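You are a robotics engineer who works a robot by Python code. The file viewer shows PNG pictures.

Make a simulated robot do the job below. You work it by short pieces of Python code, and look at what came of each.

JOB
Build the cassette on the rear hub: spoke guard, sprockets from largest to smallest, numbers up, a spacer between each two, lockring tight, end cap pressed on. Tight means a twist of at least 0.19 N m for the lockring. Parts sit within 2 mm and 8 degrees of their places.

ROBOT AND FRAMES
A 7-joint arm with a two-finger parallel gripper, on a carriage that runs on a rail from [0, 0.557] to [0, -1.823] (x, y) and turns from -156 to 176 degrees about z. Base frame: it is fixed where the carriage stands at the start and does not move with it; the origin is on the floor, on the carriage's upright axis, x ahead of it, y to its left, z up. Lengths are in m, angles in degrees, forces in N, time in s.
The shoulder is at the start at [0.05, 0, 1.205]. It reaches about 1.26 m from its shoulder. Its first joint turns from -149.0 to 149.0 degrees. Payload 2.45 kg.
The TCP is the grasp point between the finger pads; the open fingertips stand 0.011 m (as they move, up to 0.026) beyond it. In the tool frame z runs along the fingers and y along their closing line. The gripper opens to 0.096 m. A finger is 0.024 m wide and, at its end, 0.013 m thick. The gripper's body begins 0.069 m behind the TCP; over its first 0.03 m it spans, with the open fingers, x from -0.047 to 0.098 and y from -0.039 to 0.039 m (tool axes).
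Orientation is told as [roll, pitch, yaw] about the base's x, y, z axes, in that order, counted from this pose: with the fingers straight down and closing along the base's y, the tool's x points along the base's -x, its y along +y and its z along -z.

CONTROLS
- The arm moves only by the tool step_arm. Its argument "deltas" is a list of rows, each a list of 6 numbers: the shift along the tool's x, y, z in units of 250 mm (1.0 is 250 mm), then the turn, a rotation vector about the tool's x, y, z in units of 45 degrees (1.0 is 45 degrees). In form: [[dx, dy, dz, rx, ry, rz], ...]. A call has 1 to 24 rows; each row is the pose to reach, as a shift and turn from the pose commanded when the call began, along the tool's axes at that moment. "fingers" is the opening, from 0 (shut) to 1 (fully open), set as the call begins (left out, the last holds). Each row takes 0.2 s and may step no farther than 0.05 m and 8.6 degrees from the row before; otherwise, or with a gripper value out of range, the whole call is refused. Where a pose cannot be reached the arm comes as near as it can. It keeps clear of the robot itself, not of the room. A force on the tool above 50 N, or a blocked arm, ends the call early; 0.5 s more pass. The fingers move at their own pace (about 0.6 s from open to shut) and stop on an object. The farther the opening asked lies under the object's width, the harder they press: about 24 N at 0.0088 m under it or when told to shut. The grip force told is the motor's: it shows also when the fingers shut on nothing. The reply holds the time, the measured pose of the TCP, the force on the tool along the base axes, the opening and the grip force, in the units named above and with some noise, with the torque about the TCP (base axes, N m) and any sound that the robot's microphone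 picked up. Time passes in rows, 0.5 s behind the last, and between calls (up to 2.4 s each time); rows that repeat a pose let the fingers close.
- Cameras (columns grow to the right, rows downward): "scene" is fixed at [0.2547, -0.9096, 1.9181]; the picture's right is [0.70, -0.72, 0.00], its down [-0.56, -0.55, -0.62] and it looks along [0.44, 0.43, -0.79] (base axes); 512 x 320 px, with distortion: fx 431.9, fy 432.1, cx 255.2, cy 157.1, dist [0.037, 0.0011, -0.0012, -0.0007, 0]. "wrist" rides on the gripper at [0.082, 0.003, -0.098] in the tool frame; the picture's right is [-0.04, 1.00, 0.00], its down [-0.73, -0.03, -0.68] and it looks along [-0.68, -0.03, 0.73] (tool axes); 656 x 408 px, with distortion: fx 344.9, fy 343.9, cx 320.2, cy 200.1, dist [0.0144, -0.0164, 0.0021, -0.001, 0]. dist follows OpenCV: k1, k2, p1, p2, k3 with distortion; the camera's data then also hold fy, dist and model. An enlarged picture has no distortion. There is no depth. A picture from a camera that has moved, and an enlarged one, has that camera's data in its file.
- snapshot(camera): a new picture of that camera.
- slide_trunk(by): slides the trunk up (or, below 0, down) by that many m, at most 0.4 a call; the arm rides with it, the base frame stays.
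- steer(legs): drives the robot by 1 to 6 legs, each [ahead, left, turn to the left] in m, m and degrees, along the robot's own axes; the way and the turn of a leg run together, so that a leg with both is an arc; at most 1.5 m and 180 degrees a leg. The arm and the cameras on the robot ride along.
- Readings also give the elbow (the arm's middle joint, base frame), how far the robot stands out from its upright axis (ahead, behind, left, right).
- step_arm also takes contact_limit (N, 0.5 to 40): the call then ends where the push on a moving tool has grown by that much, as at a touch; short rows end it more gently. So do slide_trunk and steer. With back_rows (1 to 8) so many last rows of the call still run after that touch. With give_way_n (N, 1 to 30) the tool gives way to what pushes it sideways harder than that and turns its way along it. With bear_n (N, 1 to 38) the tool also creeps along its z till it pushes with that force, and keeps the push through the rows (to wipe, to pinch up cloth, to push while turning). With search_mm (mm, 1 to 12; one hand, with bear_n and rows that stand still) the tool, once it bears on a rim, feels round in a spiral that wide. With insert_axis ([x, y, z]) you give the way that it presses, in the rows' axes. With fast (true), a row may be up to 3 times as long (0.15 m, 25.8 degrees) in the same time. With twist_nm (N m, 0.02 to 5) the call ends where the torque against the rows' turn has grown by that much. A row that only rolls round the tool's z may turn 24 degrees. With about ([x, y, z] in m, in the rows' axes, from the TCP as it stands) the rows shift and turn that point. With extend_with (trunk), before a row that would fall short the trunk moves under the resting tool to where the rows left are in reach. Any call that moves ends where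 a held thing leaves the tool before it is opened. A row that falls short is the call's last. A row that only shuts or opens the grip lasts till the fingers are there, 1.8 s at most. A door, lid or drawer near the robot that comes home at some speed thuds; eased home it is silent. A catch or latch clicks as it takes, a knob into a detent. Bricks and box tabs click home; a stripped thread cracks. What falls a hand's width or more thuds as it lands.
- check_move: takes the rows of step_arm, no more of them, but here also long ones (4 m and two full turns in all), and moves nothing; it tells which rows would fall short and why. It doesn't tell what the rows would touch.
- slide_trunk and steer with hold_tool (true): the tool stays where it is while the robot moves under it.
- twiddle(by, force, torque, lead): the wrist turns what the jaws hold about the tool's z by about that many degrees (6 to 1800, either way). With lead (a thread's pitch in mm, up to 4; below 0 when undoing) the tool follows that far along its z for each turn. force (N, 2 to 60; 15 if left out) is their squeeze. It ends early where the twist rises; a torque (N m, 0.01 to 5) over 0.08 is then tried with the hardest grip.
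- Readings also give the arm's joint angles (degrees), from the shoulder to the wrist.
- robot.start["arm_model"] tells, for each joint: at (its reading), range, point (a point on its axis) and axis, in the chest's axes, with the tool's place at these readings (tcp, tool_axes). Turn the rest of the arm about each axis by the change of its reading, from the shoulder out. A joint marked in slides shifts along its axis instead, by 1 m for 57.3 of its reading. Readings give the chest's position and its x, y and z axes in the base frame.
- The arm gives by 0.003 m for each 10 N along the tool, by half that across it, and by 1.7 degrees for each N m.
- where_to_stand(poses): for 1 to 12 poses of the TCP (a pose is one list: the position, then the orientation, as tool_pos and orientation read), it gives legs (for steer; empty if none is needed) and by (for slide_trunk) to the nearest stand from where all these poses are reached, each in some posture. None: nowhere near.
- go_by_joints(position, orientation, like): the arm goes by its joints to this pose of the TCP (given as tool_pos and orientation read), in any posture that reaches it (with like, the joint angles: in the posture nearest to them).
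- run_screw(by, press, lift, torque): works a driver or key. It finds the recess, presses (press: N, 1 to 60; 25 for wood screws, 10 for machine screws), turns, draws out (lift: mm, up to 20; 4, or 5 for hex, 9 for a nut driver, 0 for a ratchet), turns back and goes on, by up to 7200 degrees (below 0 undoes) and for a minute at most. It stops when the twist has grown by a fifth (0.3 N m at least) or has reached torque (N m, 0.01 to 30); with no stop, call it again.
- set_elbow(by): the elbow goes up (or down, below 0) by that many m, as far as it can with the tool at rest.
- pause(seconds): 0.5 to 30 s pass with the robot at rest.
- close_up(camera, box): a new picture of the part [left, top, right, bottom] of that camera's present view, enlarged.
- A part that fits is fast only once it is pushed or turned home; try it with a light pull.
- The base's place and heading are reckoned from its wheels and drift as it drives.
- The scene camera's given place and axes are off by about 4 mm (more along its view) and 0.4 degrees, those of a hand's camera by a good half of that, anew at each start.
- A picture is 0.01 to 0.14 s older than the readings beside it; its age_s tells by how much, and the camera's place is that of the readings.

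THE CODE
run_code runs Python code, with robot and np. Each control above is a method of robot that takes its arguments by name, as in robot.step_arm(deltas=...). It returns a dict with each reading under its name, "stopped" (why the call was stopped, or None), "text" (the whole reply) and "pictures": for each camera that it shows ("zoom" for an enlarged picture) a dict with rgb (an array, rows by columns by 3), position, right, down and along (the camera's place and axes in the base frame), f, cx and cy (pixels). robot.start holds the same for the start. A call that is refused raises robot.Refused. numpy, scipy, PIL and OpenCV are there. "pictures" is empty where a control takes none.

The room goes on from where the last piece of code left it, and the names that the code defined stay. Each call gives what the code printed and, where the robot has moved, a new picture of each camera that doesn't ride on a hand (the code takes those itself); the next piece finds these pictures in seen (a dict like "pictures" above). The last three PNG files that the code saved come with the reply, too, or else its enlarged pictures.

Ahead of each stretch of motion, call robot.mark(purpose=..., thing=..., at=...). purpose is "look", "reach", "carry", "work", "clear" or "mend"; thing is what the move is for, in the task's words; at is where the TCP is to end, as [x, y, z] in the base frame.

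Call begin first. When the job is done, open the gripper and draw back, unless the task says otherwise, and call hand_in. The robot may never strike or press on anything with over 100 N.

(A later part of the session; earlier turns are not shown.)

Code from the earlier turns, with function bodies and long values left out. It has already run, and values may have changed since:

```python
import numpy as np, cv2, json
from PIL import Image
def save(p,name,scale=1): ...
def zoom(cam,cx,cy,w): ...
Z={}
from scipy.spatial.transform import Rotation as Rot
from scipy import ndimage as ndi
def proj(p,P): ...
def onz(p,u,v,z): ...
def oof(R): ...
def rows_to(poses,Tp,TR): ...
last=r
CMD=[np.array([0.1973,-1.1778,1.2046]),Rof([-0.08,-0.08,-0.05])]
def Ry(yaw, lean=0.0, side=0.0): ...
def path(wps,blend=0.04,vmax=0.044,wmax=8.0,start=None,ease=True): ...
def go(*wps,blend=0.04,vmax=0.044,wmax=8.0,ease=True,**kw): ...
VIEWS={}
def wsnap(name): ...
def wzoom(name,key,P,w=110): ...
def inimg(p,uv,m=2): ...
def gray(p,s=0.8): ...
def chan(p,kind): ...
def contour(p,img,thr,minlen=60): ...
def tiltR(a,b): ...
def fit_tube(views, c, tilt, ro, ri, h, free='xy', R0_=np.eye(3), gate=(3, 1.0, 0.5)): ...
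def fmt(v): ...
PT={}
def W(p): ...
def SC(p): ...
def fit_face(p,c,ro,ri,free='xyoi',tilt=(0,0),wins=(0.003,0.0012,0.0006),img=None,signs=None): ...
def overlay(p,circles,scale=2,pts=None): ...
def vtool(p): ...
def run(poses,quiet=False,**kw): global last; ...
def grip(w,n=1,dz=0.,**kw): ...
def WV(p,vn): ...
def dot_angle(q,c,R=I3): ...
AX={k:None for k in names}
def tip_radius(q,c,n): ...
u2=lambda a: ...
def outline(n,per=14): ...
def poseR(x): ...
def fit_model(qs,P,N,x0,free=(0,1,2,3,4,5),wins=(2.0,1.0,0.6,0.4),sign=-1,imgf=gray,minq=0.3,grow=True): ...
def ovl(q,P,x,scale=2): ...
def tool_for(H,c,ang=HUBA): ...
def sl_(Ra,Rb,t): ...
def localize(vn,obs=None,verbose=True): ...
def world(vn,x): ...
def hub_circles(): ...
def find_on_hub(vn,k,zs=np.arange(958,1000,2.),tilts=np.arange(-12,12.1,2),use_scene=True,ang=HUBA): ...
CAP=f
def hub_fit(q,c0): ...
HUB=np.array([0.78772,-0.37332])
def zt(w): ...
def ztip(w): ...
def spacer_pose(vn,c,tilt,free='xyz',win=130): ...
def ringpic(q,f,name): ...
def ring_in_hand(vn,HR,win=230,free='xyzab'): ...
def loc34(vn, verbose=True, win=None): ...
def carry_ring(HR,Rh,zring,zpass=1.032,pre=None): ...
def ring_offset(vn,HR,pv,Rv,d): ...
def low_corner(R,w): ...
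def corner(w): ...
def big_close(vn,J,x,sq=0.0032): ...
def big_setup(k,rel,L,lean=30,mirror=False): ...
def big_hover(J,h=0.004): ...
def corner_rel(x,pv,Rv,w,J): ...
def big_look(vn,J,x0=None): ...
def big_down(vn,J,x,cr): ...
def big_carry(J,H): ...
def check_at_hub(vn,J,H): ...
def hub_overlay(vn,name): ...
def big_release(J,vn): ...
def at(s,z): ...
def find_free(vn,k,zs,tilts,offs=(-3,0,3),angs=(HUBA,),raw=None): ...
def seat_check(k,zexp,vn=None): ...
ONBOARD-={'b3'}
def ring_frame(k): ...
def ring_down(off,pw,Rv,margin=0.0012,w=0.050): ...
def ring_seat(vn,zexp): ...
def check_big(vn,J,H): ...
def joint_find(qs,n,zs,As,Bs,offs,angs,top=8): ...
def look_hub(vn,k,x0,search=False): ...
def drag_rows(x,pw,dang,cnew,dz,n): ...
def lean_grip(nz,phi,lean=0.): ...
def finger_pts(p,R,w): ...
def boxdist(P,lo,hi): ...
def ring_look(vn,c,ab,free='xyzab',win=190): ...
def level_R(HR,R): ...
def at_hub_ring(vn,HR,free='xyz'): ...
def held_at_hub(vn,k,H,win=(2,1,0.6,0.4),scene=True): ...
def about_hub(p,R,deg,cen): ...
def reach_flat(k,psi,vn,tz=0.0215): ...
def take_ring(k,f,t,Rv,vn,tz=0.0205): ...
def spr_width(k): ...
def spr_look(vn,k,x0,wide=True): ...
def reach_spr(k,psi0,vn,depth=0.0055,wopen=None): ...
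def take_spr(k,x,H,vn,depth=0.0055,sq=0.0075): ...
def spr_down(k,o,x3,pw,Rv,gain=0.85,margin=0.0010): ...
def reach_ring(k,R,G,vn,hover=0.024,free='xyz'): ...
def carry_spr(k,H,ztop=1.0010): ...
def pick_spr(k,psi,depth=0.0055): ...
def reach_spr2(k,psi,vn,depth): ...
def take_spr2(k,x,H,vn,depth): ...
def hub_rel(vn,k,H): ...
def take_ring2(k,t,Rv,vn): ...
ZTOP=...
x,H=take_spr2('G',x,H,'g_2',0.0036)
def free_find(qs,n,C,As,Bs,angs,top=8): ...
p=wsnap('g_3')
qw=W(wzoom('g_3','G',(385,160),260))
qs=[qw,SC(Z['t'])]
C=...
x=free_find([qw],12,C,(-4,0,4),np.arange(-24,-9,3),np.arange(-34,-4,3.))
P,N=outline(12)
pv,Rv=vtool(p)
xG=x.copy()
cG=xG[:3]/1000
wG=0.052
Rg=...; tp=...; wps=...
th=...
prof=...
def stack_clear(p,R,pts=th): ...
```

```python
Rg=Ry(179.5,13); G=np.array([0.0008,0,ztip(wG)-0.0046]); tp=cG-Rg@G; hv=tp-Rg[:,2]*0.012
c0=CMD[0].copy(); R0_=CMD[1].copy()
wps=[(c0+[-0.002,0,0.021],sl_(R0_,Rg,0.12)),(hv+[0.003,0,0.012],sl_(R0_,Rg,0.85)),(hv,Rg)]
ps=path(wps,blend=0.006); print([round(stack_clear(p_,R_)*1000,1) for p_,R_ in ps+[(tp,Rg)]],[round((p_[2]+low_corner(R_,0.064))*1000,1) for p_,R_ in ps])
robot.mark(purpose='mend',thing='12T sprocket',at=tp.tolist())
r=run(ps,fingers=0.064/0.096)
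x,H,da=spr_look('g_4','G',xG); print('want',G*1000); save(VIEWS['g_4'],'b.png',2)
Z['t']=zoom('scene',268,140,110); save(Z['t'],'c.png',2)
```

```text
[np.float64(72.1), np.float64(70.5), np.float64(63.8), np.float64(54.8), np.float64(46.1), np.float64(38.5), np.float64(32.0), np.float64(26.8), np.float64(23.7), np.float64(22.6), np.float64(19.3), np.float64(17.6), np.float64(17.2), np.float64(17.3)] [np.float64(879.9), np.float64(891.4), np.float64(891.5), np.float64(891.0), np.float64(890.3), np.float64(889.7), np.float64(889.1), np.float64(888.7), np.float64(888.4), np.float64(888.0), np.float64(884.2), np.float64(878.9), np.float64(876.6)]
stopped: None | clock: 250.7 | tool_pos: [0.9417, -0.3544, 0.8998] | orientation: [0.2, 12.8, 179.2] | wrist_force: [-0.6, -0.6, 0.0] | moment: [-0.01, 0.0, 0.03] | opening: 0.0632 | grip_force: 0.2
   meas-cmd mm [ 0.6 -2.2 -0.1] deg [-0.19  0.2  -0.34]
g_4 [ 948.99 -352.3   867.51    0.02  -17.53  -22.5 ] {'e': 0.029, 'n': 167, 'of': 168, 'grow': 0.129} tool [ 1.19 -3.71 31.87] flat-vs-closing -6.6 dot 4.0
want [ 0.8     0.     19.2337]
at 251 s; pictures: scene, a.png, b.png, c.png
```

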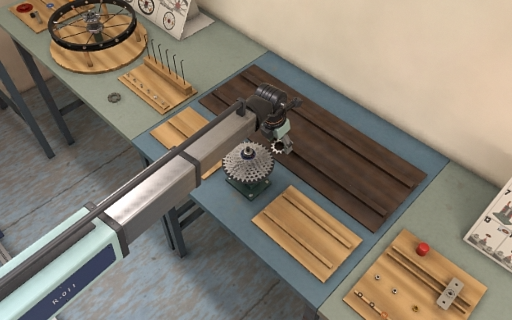

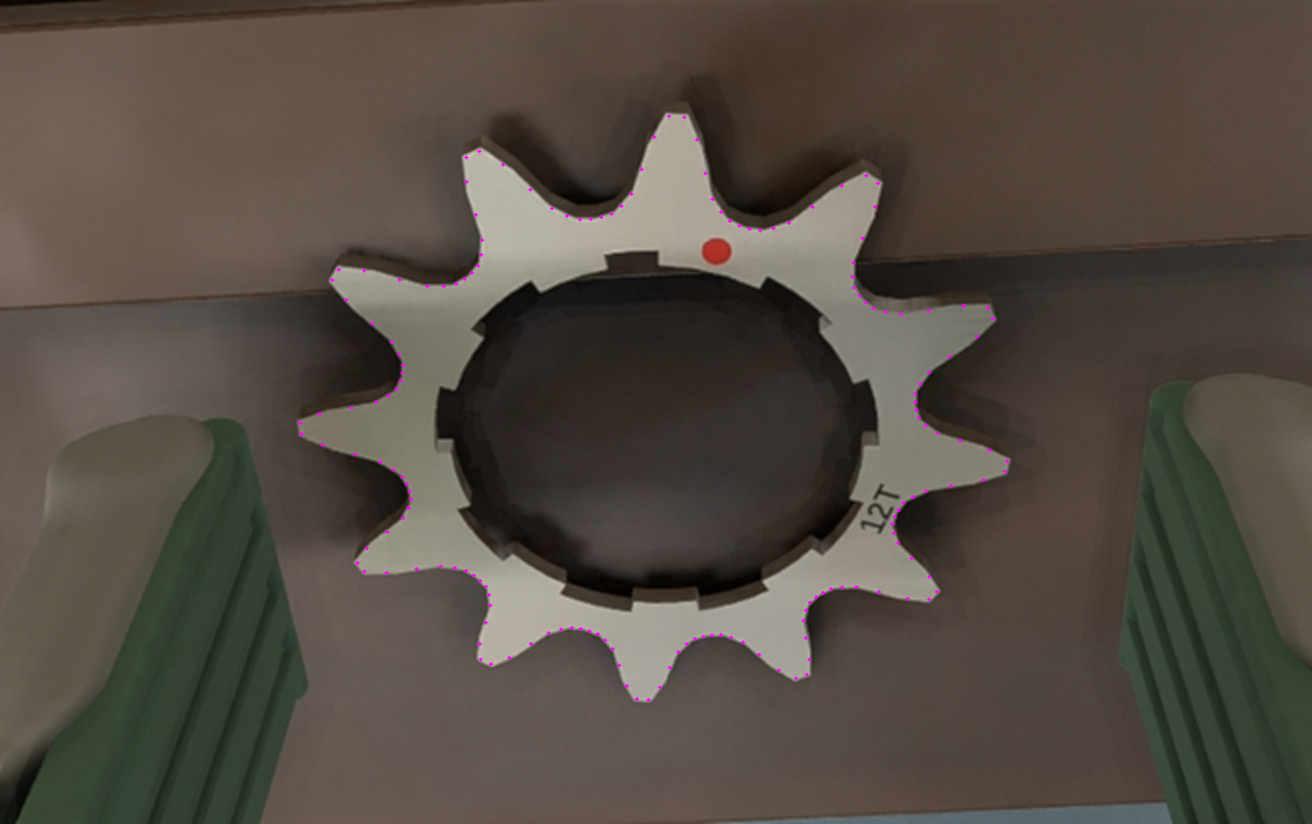

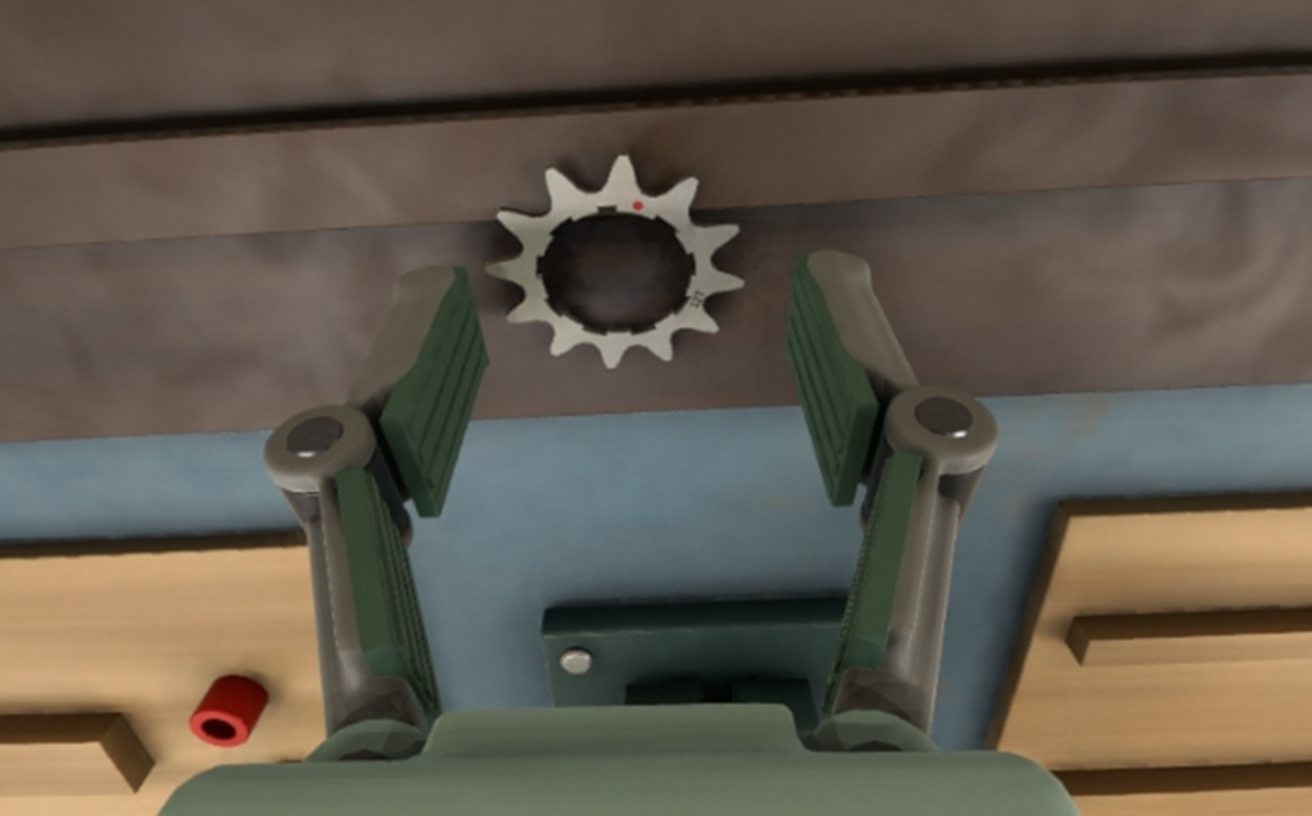

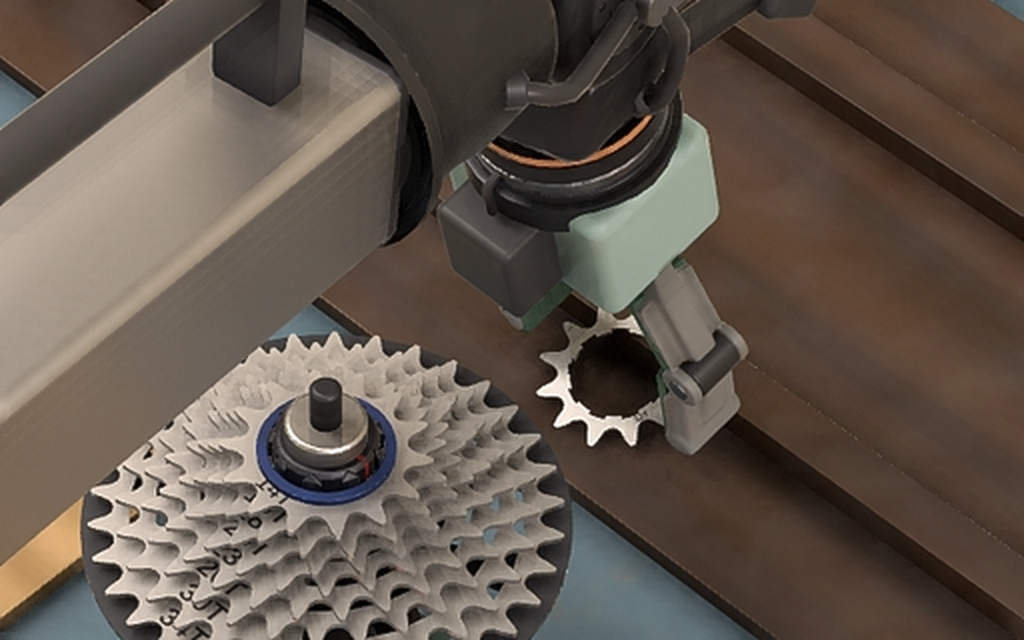

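```python
dl=np.array([0.0003,-0.0026,0.0126]); c0=CMD[0].copy()
r=go((c0+Rg@(dl*[1,1,0.35]),Rg),(c0+Rg@dl,Rg),blend=0.002,vmax=0.005,ease=False,contact_limit=4,fingers=0.064/0.096)
x,H,da=spr_look('g_5','G',x); print('depth when shut',(ztip(wG)-H[0][2])*1000)
```

```text
stopped: None | clock: 251.7 | tool_pos: [0.9432, -0.3521, 0.8881] | orientation: [0.1, 12.8, 179.1] | wrist_force: [0.2, -0.6, -0.6] | moment: [0.02, -0.02, -0.01] | opening: 0.0632 | grip_force: 0.0
   meas-cmd mm [-1.1 -2.4  0.4] deg [-0.1   0.2  -0.42]
g_5 [ 949.65 -352.68  869.29   -0.04  -17.4   -22.52] {'e': 0.024, 'n': 166, 'of': 168, 'grow': 0.123} tool [ 1.68 -0.11 20.23] flat-vs-closing -6.59 dot 4.0
depth when shut 3.600575338933057
at 252 s; pictures: scene, a.png
```

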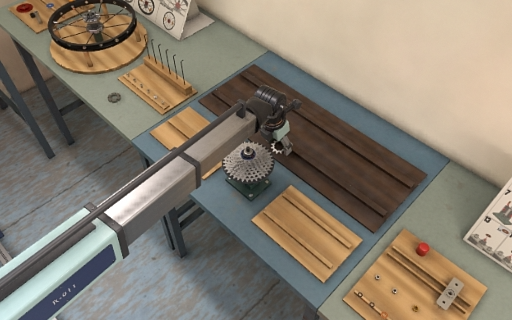

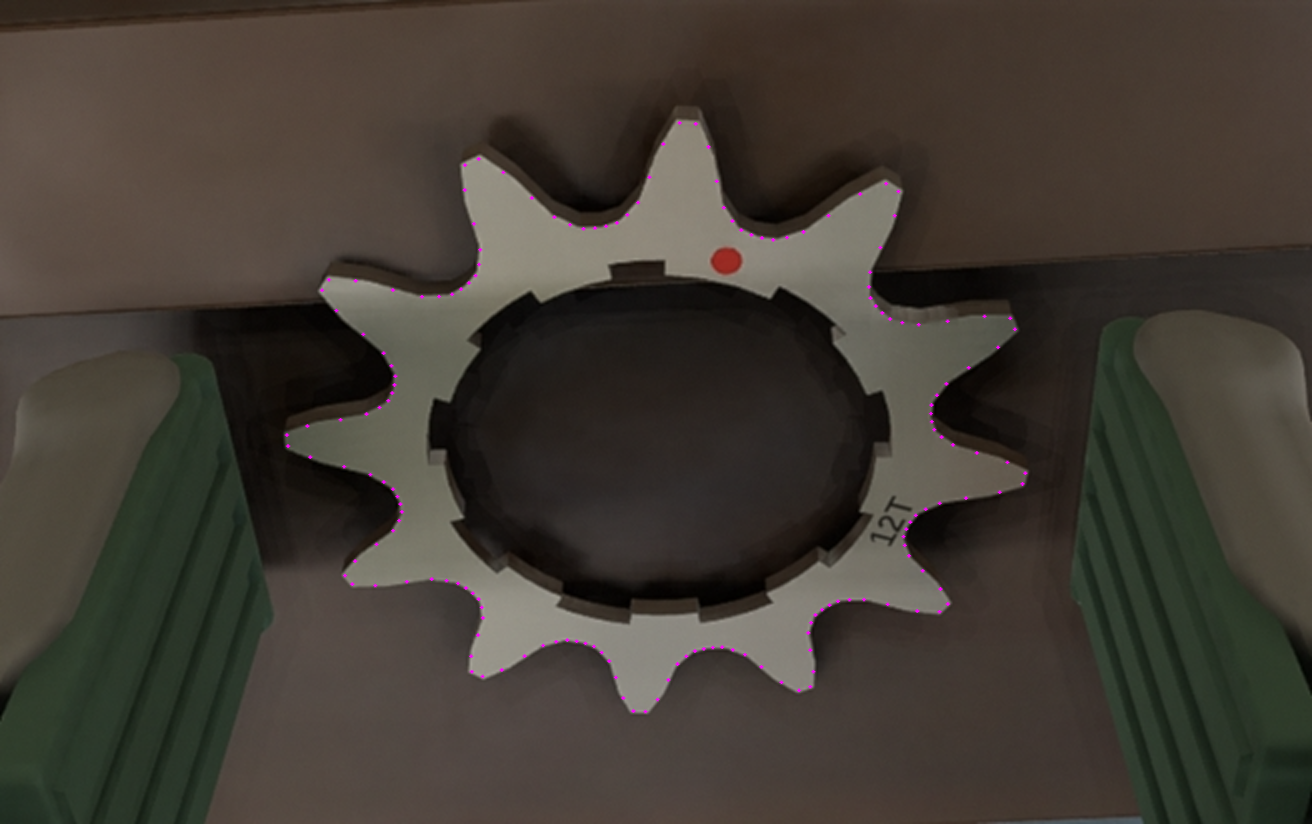

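```python
r=run([(CMD[0]+Rg@np.array([0.0004,0,0.0011]),Rg)])
x,H,da=spr_look('g_6','G',x); dep=(ztip(wG)-H[0][2])*1000; print('depth when shut',dep)
if 4.1<dep<6.0 and abs(H[0][1])<0.0015:
    r=grip(0.0455); x,H,da=spr_look('g_7','G',x); print('depth',(ztip(last['opening'])-H[0][2])*1000)
```

```text
stopped: None | clock: 252.4 | tool_pos: [0.9441, -0.3516, 0.8857] | orientation: [0.1, 12.8, 179.1] | wrist_force: [-0.1, 0.5, 0.2] | moment: [0.02, -0.02, 0.0] | opening: 0.0632 | grip_force: 0.1
   meas-cmd mm [-0.8 -1.9 -1. ] deg [-0.1   0.2  -0.42]
g_6 [ 949.07 -352.14  868.93   -0.06  -17.48  -22.48] {'e': 0.026, 'n': 167, 'of': 168, 'grow': 0.132} tool [ 0.76 -0.14 17.95] flat-vs-closing -6.57 dot 4.0
depth when shut 5.887597196789156
stopped: None | clock: 253.6 | tool_pos: [0.944, -0.3517, 0.8859] | orientation: [0.1, 12.8, 179.1] | wrist_force: [0.1, 0.2, 0.1] | moment: [0.0, -0.03, 0.0] | opening: 0.052 | grip_force: 14.3
   meas-cmd mm [-0.9 -2.  -0.8] deg [-0.1   0.2  -0.42]
   TEXT ['mean force: [-0.21, -0.08, -0.3]']
g_7 [ 948.87 -352.49  869.37   -1.17  -17.71  -22.97] {'e': 0.028, 'n': 158, 'of': 168, 'grow': 0.117} tool [ 0.75  0.   17.71] flat-vs-closing -7.07 dot 4.0
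depth 6.125033253457719
at 254 s; pictures: scene, a.png
```

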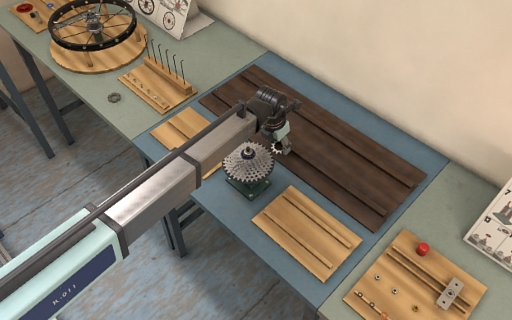

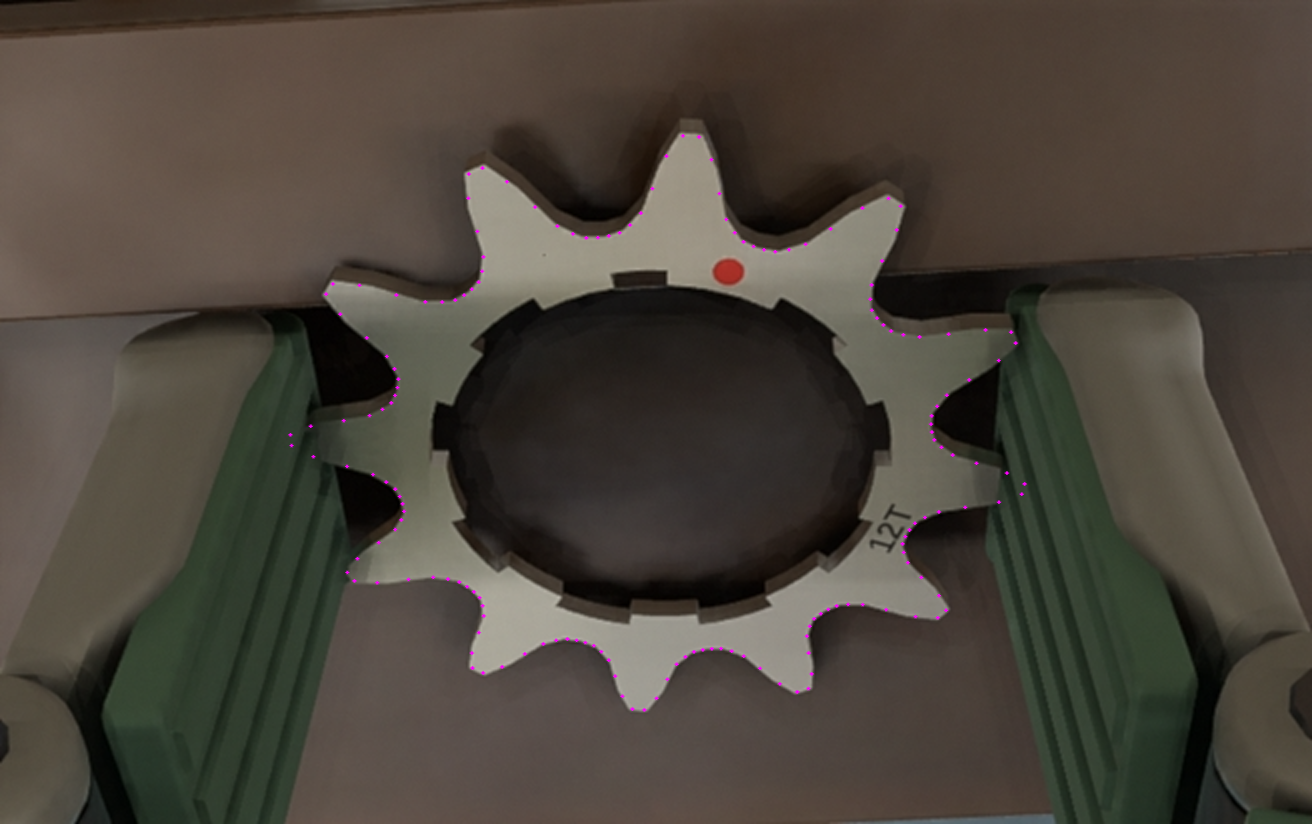

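```python
ztop=1.001; tp,Rh=tool_for(H,np.r_[HUB,ztop]); tp=tp+[0.0008,0.0007,0.0003]; c0=CMD[0].copy(); R0_=CMD[1].copy(); up=1.042-ztop
d=tp[:2]-c0[:2]; L=np.linalg.norm(d); u=d/L
wps=[(c0+[-0.002,0,0.025],R0_),(np.r_[c0[:2]+u*0.005,c0[2]+0.085],sl_(R0_,Rh,0.3)),(np.r_[c0[:2]+u*0.05,tp[2]+up],sl_(R0_,Rh,0.75)),(tp+[0,0,up],Rh),(tp,Rh)]
ps=path(wps,blend=[0.02,0.04,0.055,0.022]); FP=np.vstack([finger_pts(np.zeros(3),np.eye(3),0.052),H[0]+0.028*np.array([u2(a) for a in range(0,360,15)])@H[1].T])
print(oof(Rh),[round(stack_clear(p_,R_)*1000) for p_,R_ in ps],[round(stack_clear(p_,R_,FP)*1000) for p_,R_ in ps])
t=robot.check_move(deltas=rows_to(wps,*CMD))['text']; print(t)
if min(stack_clear(p_,R_) for p_,R_ in ps)>0.012 and t.startswith('every'):
    robot.mark(purpose='carry',thing='12T sprocket',at=tp.tolist()); ONBOARD.discard('G')
    r=run(ps)
    if not r['stopped']: x3,o,pw,Rv=hub_rel('g_8','G',H)
```

```text
[ -0.7789  -4.8312 112.1258] [22, 36, 46, 59, 70, 81, 95, 106, 111, 109, 85, 70] [87, 70, 58, 49, 41, 43, 40, 37, 18, 17, 7, 2]
every row is in reach
stopped: None | clock: 256.6 | tool_pos: [0.7879, -0.372, 1.0177] | orientation: [-0.7, -4.8, 111.7] | wrist_force: [0.1, -0.2, 0.5] | moment: [0.01, -0.01, 0.01] | opening: 0.052 | grip_force: 14.5
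   meas-cmd mm [-0.7  1.4 -1.3] deg [-0.06  0.06 -0.42]
g_8 loc34 [-0.63 -0.46 -0.16] yaw 0.07 {'e': 0.049, 'n': 222, 'of': 476, 'grow': 0.226}
g_8 held [ 788.66 -372.57 1000.65   -0.06    0.01  -90.39] offset [0.94 0.75] refit-pred [-0.07  0.17 -0.16  0.09  0.06  0.02] 0.029 127 true-cmd [ 0.13  0.06 -0.65]
at 257 s; pictures: scene, a.png
```

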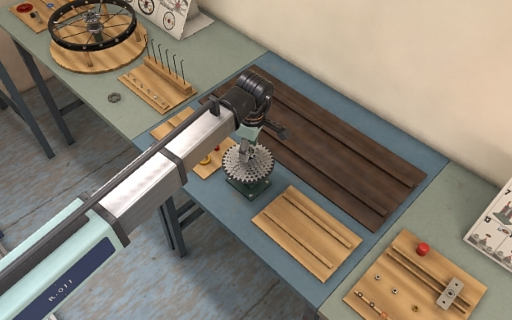

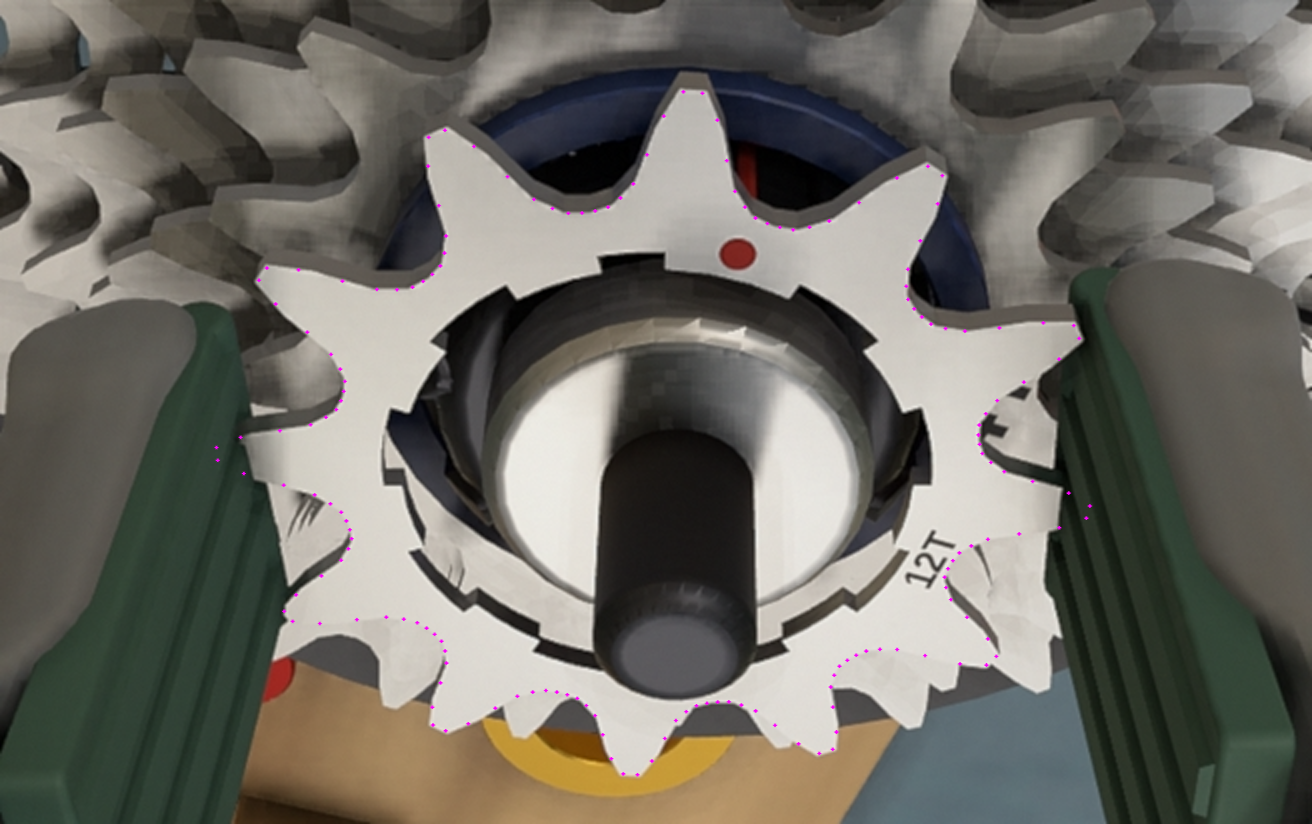

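```python
c0=CMD[0].copy(); dz=ZTOP-0.0008-(pw[2]+low_corner(Rv,last['opening'])); sh=np.array([-0.0005,-0.0005,0]); R=Rot.from_euler('z',0.3,degrees=True).as_matrix()@CMD[1]
robot.mark(purpose='carry',thing='12T sprocket',at=(c0+sh+[0,0,dz]).tolist()); p1=c0+sh+[0,0,-0.002]
r=run([(p1,R)]+path([(c0+sh+[0,0,dz],R)],vmax=0.002,start=(p1,R),ease=False),contact_limit=5)
x3,o,pw,Rv=hub_rel('g_9','G',H); print('low tip',(pw[2]+low_corner(Rv,last['opening']))*1000)
```

```text
stopped: None | clock: 257.9 | tool_pos: [0.7869, -0.3744, 1.0109] | orientation: [-0.7, -4.7, 112.2] | wrist_force: [0.5, -0.2, -0.8] | moment: [0.0, -0.01, -0.03] | opening: 0.052 | grip_force: 14.4
   meas-cmd mm [-1.2 -0.5 -1.1] deg [-0.15  0.02 -0.22]
g_9 loc34 [-0.61  0.58  0.5 ] yaw 0.11 {'e': 0.046, 'n': 235, 'of': 476, 'grow': 0.189}
g_9 held [ 787.46 -373.72  993.82   -0.13    0.05  -89.89] offset [-0.26 -0.4 ] refit-pred [-0.07  0.23 -0.24  0.05  0.01  0.02] 0.03 112 true-cmd [-0.55 -0.56 -0.45]
low tip 986.5261145441132
at 258 s; pictures: scene, a.png
```

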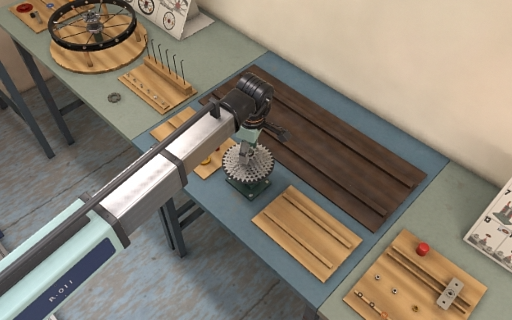

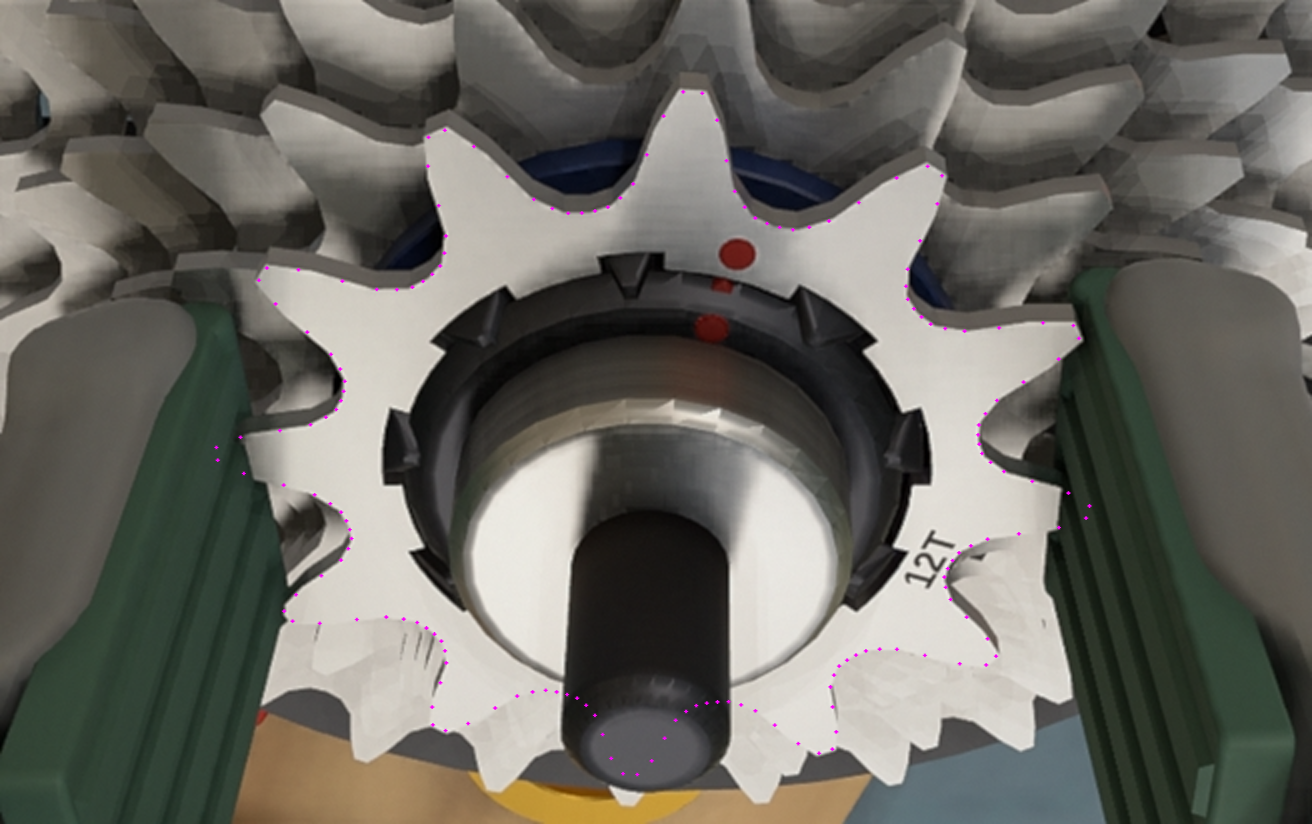

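```python
robot.mark(purpose='clear',thing='12T sprocket',at=(CMD[0]+[0,0,0.05]).tolist())
r=grip(0.061); p=wsnap('g_10'); loc34('g_10'); x12=seat_check('G',991.4,'g_10')
P,N=outline(12); Image.fromarray(ovl(WV(VIEWS['g_10']['zooms']['Gs'],'g_10'),P,x12)).save('a.png')
z=zoom('scene',210,154,48); save(z,'b.png',2); print(PT['lock'],CAP)
print([l for l in last['text'].split('\n') if 'joint' in l])
```

```text
stopped: None | clock: 258.5 | tool_pos: [0.7868, -0.3744, 1.0108] | orientation: [-0.7, -4.7, 112.2] | wrist_force: [-0.7, 0.1, 0.6] | moment: [0.03, -0.01, -0.03] | opening: 0.0608 | grip_force: 0.1
   meas-cmd mm [-1.3 -0.5 -1.2] deg [-0.15  0.02 -0.22]
   TEXT ['mean force: [0.13, -0.22, 0.12]']
g_10 loc34 [-0.63  0.52  0.38] yaw 0.12 {'e': 0.052, 'n': 236, 'of': 476, 'grow': 0.19}
seat 12 [ 787.44 -373.33  991.19   -0.04    0.03  -90.17] {'e': 0.036, 'n': 199, 'of': 336, 'grow': 0.191} dot [-85.2  17.4  48.5]
[ 0.7472 -0.219   0.8686] {'x': np.float64(805.65226798108), 'y': np.float64(-213.0947216780116), 'z': np.float64(873.1839268942608), 'a': 0, 'b': 0, 'o': np.float64(9.308730285166948), 'i': 0.1, 'h': np.float64(12.897777889788745), 'c': array([ 0.8057, -0.2131,  0.8732]), 'e': 0.060274151382854954, 'n': 459}
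['joint angles: [-5.0, 91.7, 8.2, 8.2, 4.7, -92.4, -107.0]', "joints allow a turn about the tool's z of: [280.0, -60.0]"]
at 259 s; pictures: scene, a.png, b.png
```

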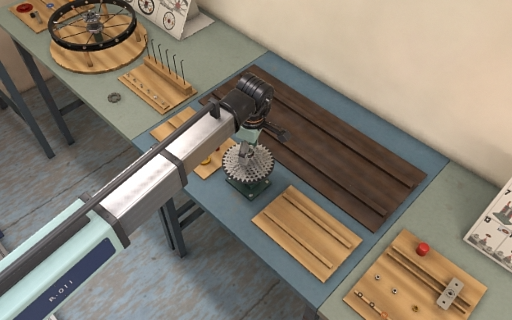

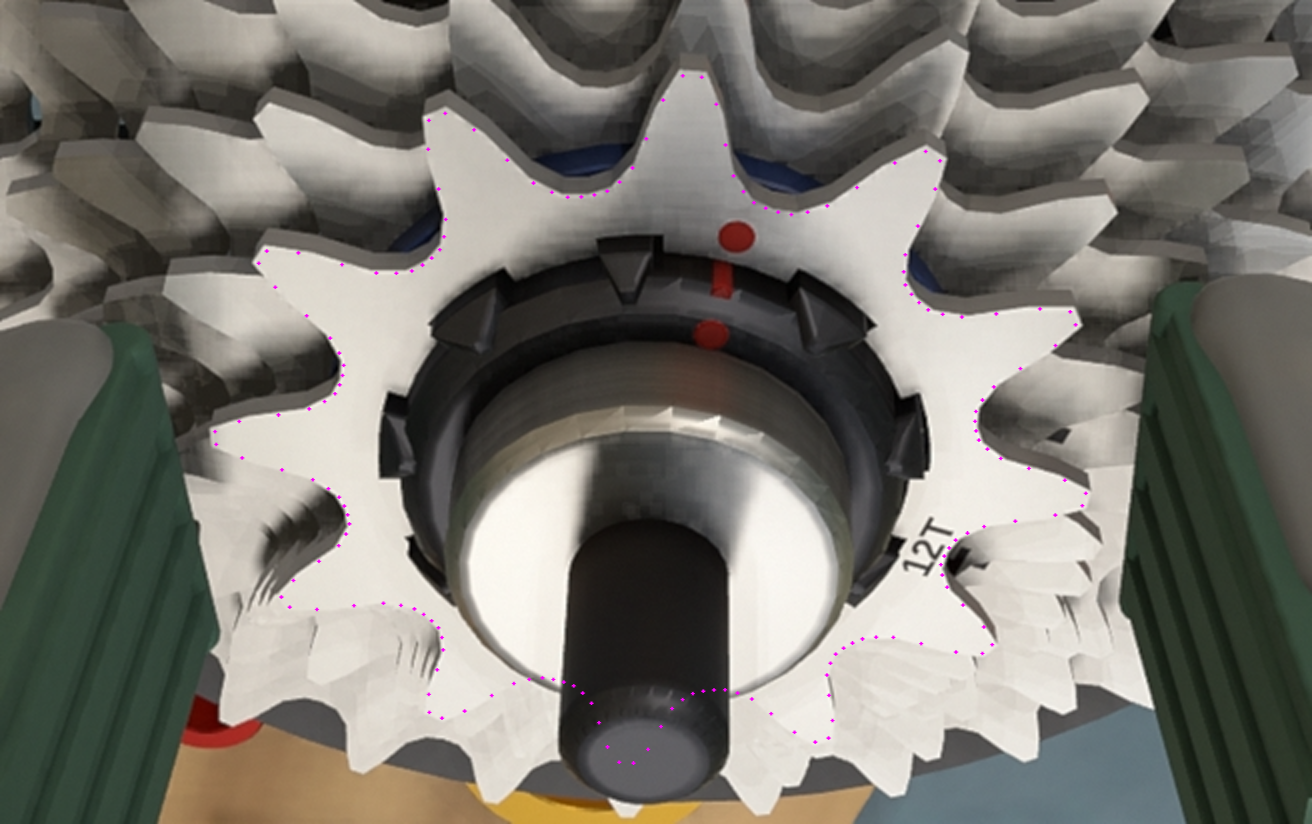

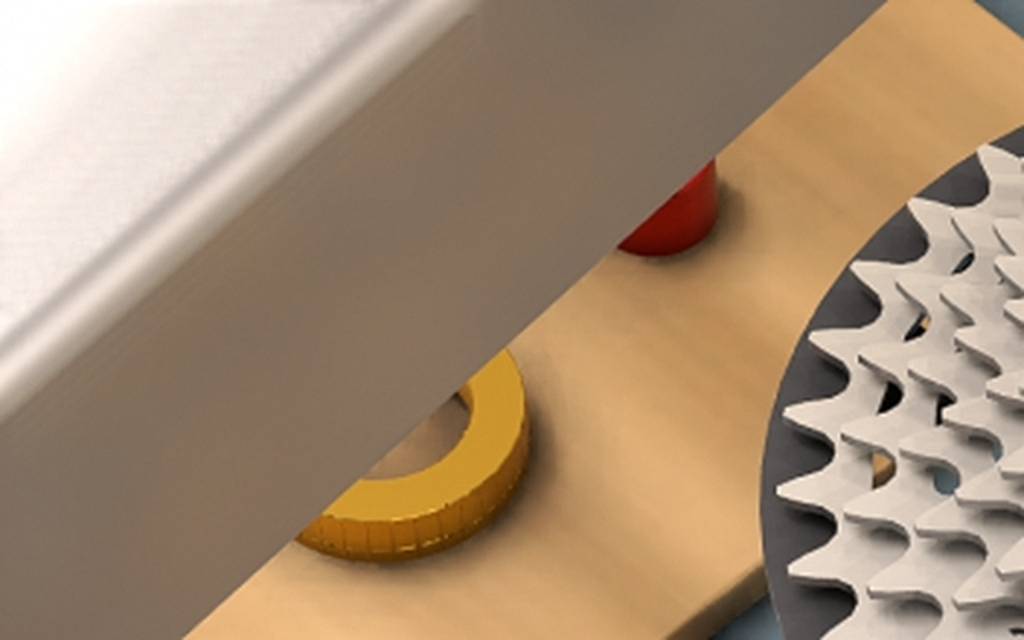

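```python
ZTOP=x12[2]/1000
q=WV(VIEWS['a12'],'a12')
for uv in [(892,378),(922,364),(927,374),(895,395)]: print(uv,onz(q,uv[0]/2,uv[1]/2,0.8585).round(4),onz(q,uv[0]/2,uv[1]/2,0.870).round(4))
q=WV(VIEWS['s2o'],'s2o')
for uv in [(638,470),(692,470),(638,486),(693,486)]: print(uv,onz(q,uv[0]/2,uv[1]/2,0.8585).round(4),onz(q,uv[0]/2,uv[1]/2,0.870).round(4))
print(VIEWS['a12']['zooms'].keys())
z=VIEWS['a12']['zooms'].get('lock')
if z is not None:
    q=WV(z,'a12'); uv=contour(q,chan(q,'yellow'),np.mean(np.percentile(chan(q,'yellow'),[5,90])))
    fl=fit_tube([(q,uv)],PT['lock'],(0,0),0.0205,0.013,0.009,free='xyoih',gate=(3,1.5,0.6)); print(fmt(fl)); ringpic(q,fl,'a.png')
CAMB=np.array([[x_,y_,z_] for x_ in np.linspace(0.06,0.115,5) for y_ in np.linspace(-0.03,0.03,5) for z_ in np.linspace(-0.065,-0.12,5)])
KN=np.array([[x_,y_,z_] for x_ in (-0.018,0.018) for y_ in np.linspace(-0.058,0.058,9) for z_ in np.linspace(-0.01,-0.09,6)])
ALLB=np.vstack([th,CAMB,KN])
for psi in (150,158,165,170):
    tp=PT['lock']+[0,0,0.0255-0.007]; print(psi,round(stack_clear(tp,Ry(psi),ALLB)*1000,1))
```

```text
(892, 378) [ 0.7847 -0.1671  0.8585] [ 0.7825 -0.1781  0.87  ]
(922, 364) [ 0.7684 -0.1657  0.8585] [ 0.7668 -0.1768  0.87  ]
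(927, 374) [ 0.7694 -0.1576  0.8585] [ 0.7678 -0.169   0.87  ]
(895, 395) [ 0.7892 -0.1549  0.8585] [ 0.7868 -0.1664  0.87  ]
(638, 470) [ 0.7974 -0.1678  0.8585] [ 0.7967 -0.1808  0.87  ]
(692, 470) [ 0.7675 -0.1663  0.8585] [ 0.7681 -0.1794  0.87  ]
(638, 486) [ 0.7981 -0.1542  0.8585] [ 0.7974 -0.1678  0.87  ]
(693, 486) [ 0.7669 -0.1526  0.8585] [ 0.7676 -0.1663  0.87  ]
dict_keys(['C', 'E', 'F', 'G', 'H', 'lock', 'A'])
x=747.33 y=-218.79 z=868.62 a=0.00 b=0.00 o=21.03 i=13.06 h=14.40 e=0.09 n=568
150 2.7
158 14.2
165 24.9
170 24.6
at 259 s; pictures: a.png
```

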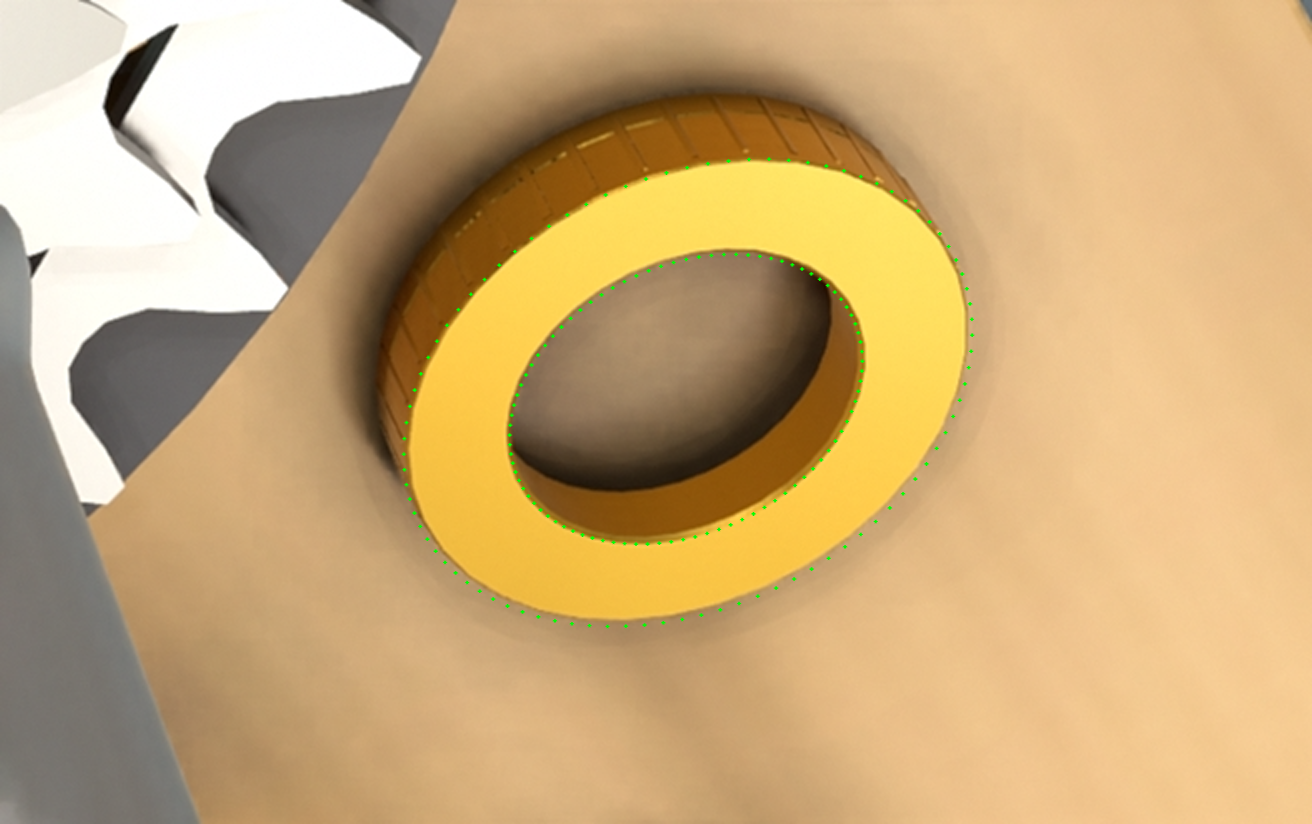

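```python
cL=np.array([0.7473,-0.2188,0.8686]); R=Ry(166); tp=cL+[0.0008,0.001,0.0188]
c0=CMD[0].copy(); R0_=CMD[1].copy(); d=tp[:2]-c0[:2]; L=np.linalg.norm(d); u=d/L
wps=[(np.r_[c0[:2],1.056],sl_(R0_,R,0.12)),(np.r_[c0[:2]+u*0.14,1.035],sl_(R0_,R,0.85)),(tp+[0,0,0.05],R),(tp,R)]
ps=path(wps,blend=[0.015,0.05,0.025]); FP=finger_pts(np.zeros(3),np.eye(3),0.061)
cl=[min(stack_clear(p_,R_,ALLB),stack_clear(p_,R_,FP) if i>0 else 1) for i,(p_,R_) in enumerate(ps)]; print(np.round(np.array(cl)*1000))
t=robot.check_move(deltas=rows_to(wps,*CMD))['text']; print(t)
def lock_pose(vn,c,free='xyz',win=230,tilt=(0,0),ro=0.0206,ri=0.01315):
    p=VIEWS[vn]; q=W(wzoom(vn,'lock',np.array(c),win)); img=ndi.gaussian_filter(q['rgb'][...,1].astype(float),0.8); yl=chan(q,'yellow')
    img=img*0.5+yl*1.5
    f=fit_face(q,np.array(c),ro,ri,free='xy',tilt=tilt,wins=(0.003,0.0015),img=img,signs=(-1,1)); 
    f=fit_face(q,f['c'],ro,ri,free=free,tilt=tilt,wins=(0.001,0.0006),img=img,signs=(-1,1)); return f,q
if min(cl)>0.008 and t.startswith('every'):
    robot.mark(purpose='reach',thing='lockring',at=tp.tolist())
    r=run(ps); p=wsnap('l1'); save(p,'b.png',2); save(wzoom('l1','lock',cL,230),'a.png',2)
```

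```text
[25. 16. 14. 27. 32. 38. 44. 34. 25. 27. 27.]
every row is in reach
stopped: None | clock: 261.2 | tool_pos: [0.7488, -0.2199, 0.8894] | orientation: [0.0, 0.1, 165.7] | wrist_force: [0.0, 0.2, 0.2] | moment: [0.0, 0.03, 0.01] | opening: 0.0608 | grip_force: 0.1
   meas-cmd mm [ 0.7 -2.1  2. ] deg [-0.02 -0.1  -0.3 ]
at 261 s; pictures: scene, b.png, a.png
```

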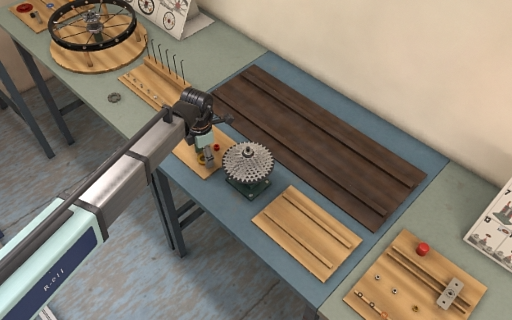

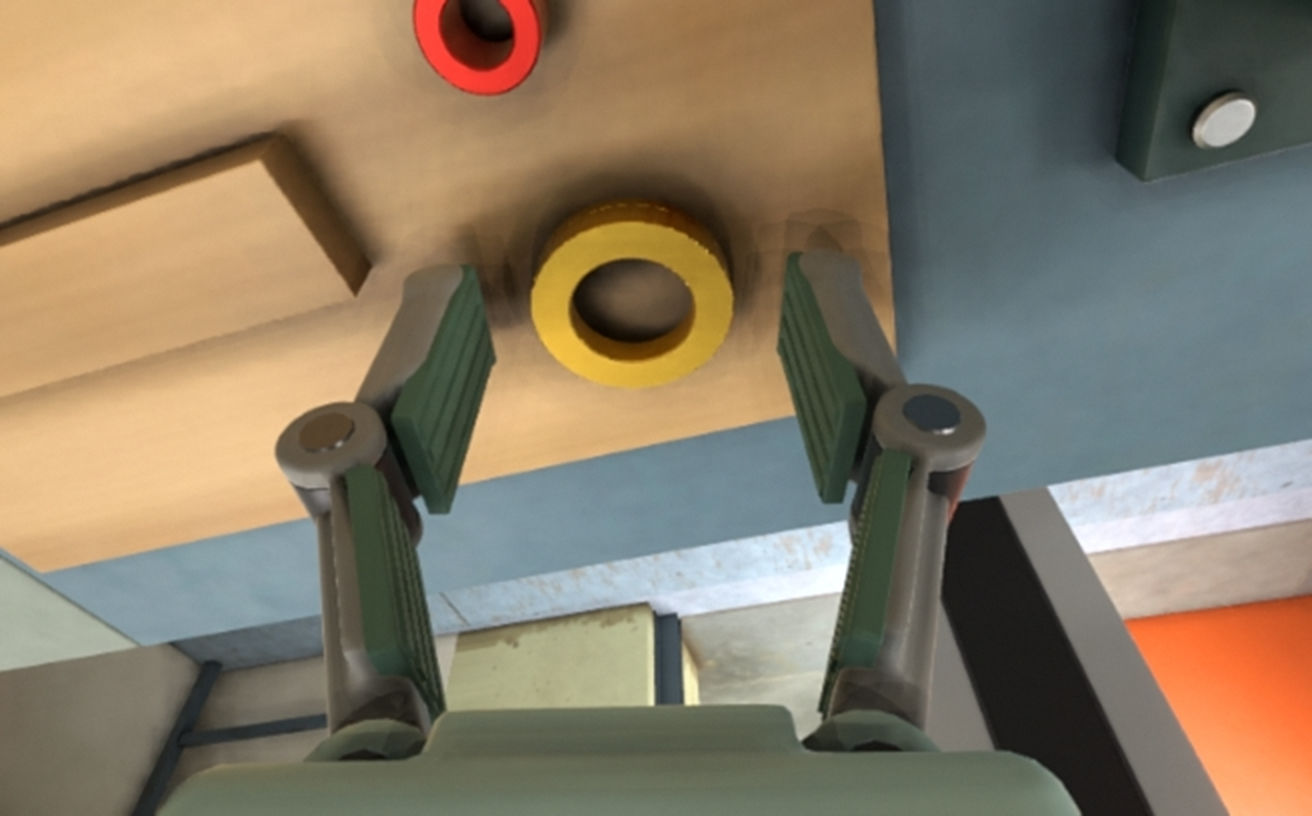

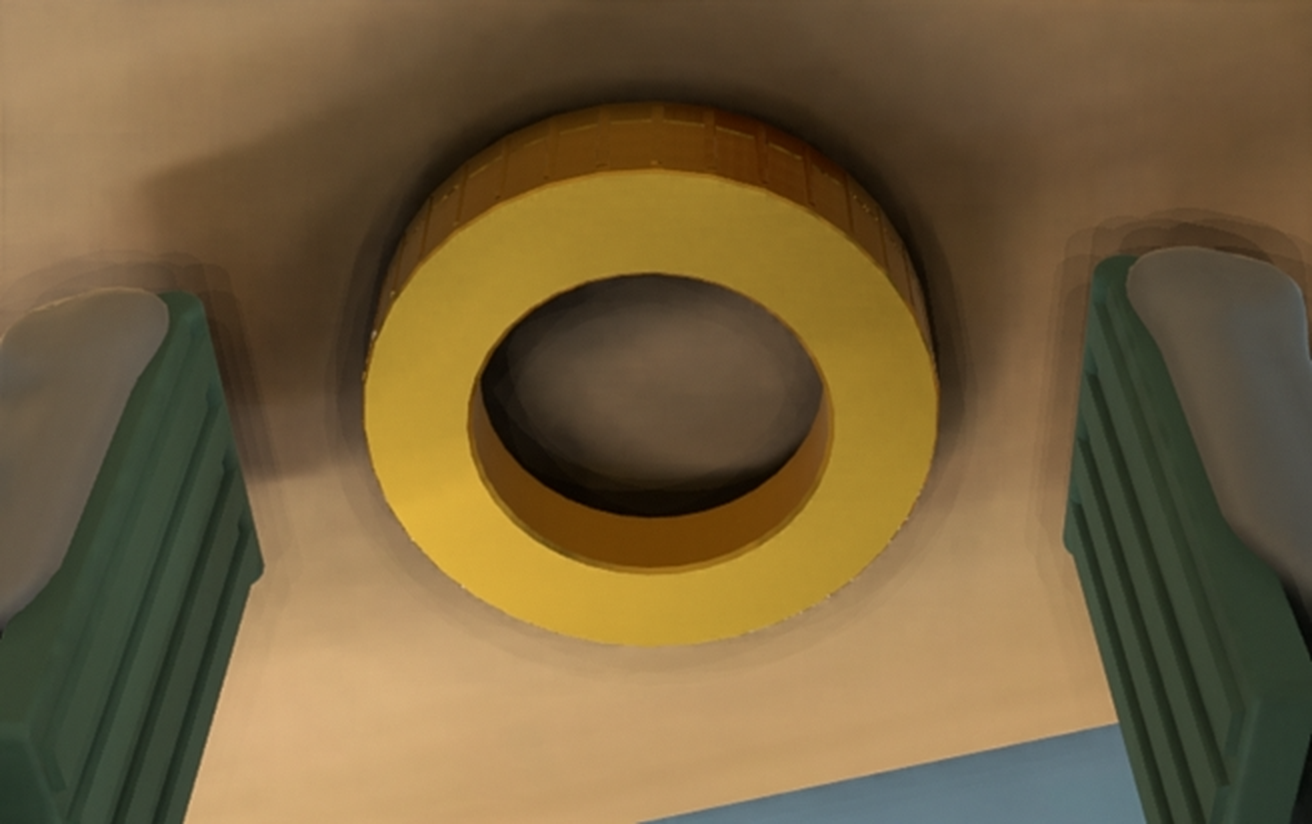

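```python
def lock_uv(q):
    a=q['rgb'].astype(float); v=ndi.gaussian_filter(a[...,1]-a[...,2],0.8); hi_=np.percentile(v,92); return contour(q,v,0.74*hi_)
q1=WV(VIEWS['a12']['zooms']['lock'],'a12'); f1=fit_tube([(q1,lock_uv(q1))],cL,(0,0),0.0206,0.0131,1e-6,free='xyoi',gate=(2,1,0.4)); print(fmt(f1))
RO,RI=f1['o']/1000,f1['i']/1000
def lock_pose(vn,c,free='xyz',win=230,tilt=(0,0),wv=False):
    raw=wzoom(vn,'lock',np.array(c),win); q=WV(raw,vn) if wv else W(raw); uv=lock_uv(q)
    f=fit_tube([(q,uv)],np.array(c),tilt,RO,RI,1e-6,free='xyz',gate=(4,2,1)); f=fit_tube([(q,uv)],f['c'],tilt,RO,RI,1e-6,free=free,gate=(0.8,0.4))
    pv,Rv=vtool(VIEWS[vn]); t=Rv.T@(f['c']-pv); print(vn,fmt(f),'tool',(t*1000).round(2))
    Rr=tiltR(f['a'],f['b']); Image.fromarray(overlay(q,[(f['c'],Rr,RO),(f['c'],Rr,RI),(f['c']-Rr[:,2]*0.009,Rr,RI),(f['c']-Rr[:,2]*0.009,Rr,RO)])).save('a.png'); return f,t,pv,Rv
f,t,pv,Rv=lock_pose('l1',cL,'xyzab')
```

```text
x=747.19 y=-219.18 z=868.60 a=0.00 b=0.00 o=20.60 i=13.18 h=0.00 e=0.03 n=853
l1 x=747.38 y=-220.27 z=868.84 a=0.22 b=0.73 o=20.60 i=13.18 h=0.00 e=0.05 n=819 tool [-0.8  -0.29 20.87]
at 261 s; pictures: a.png
```

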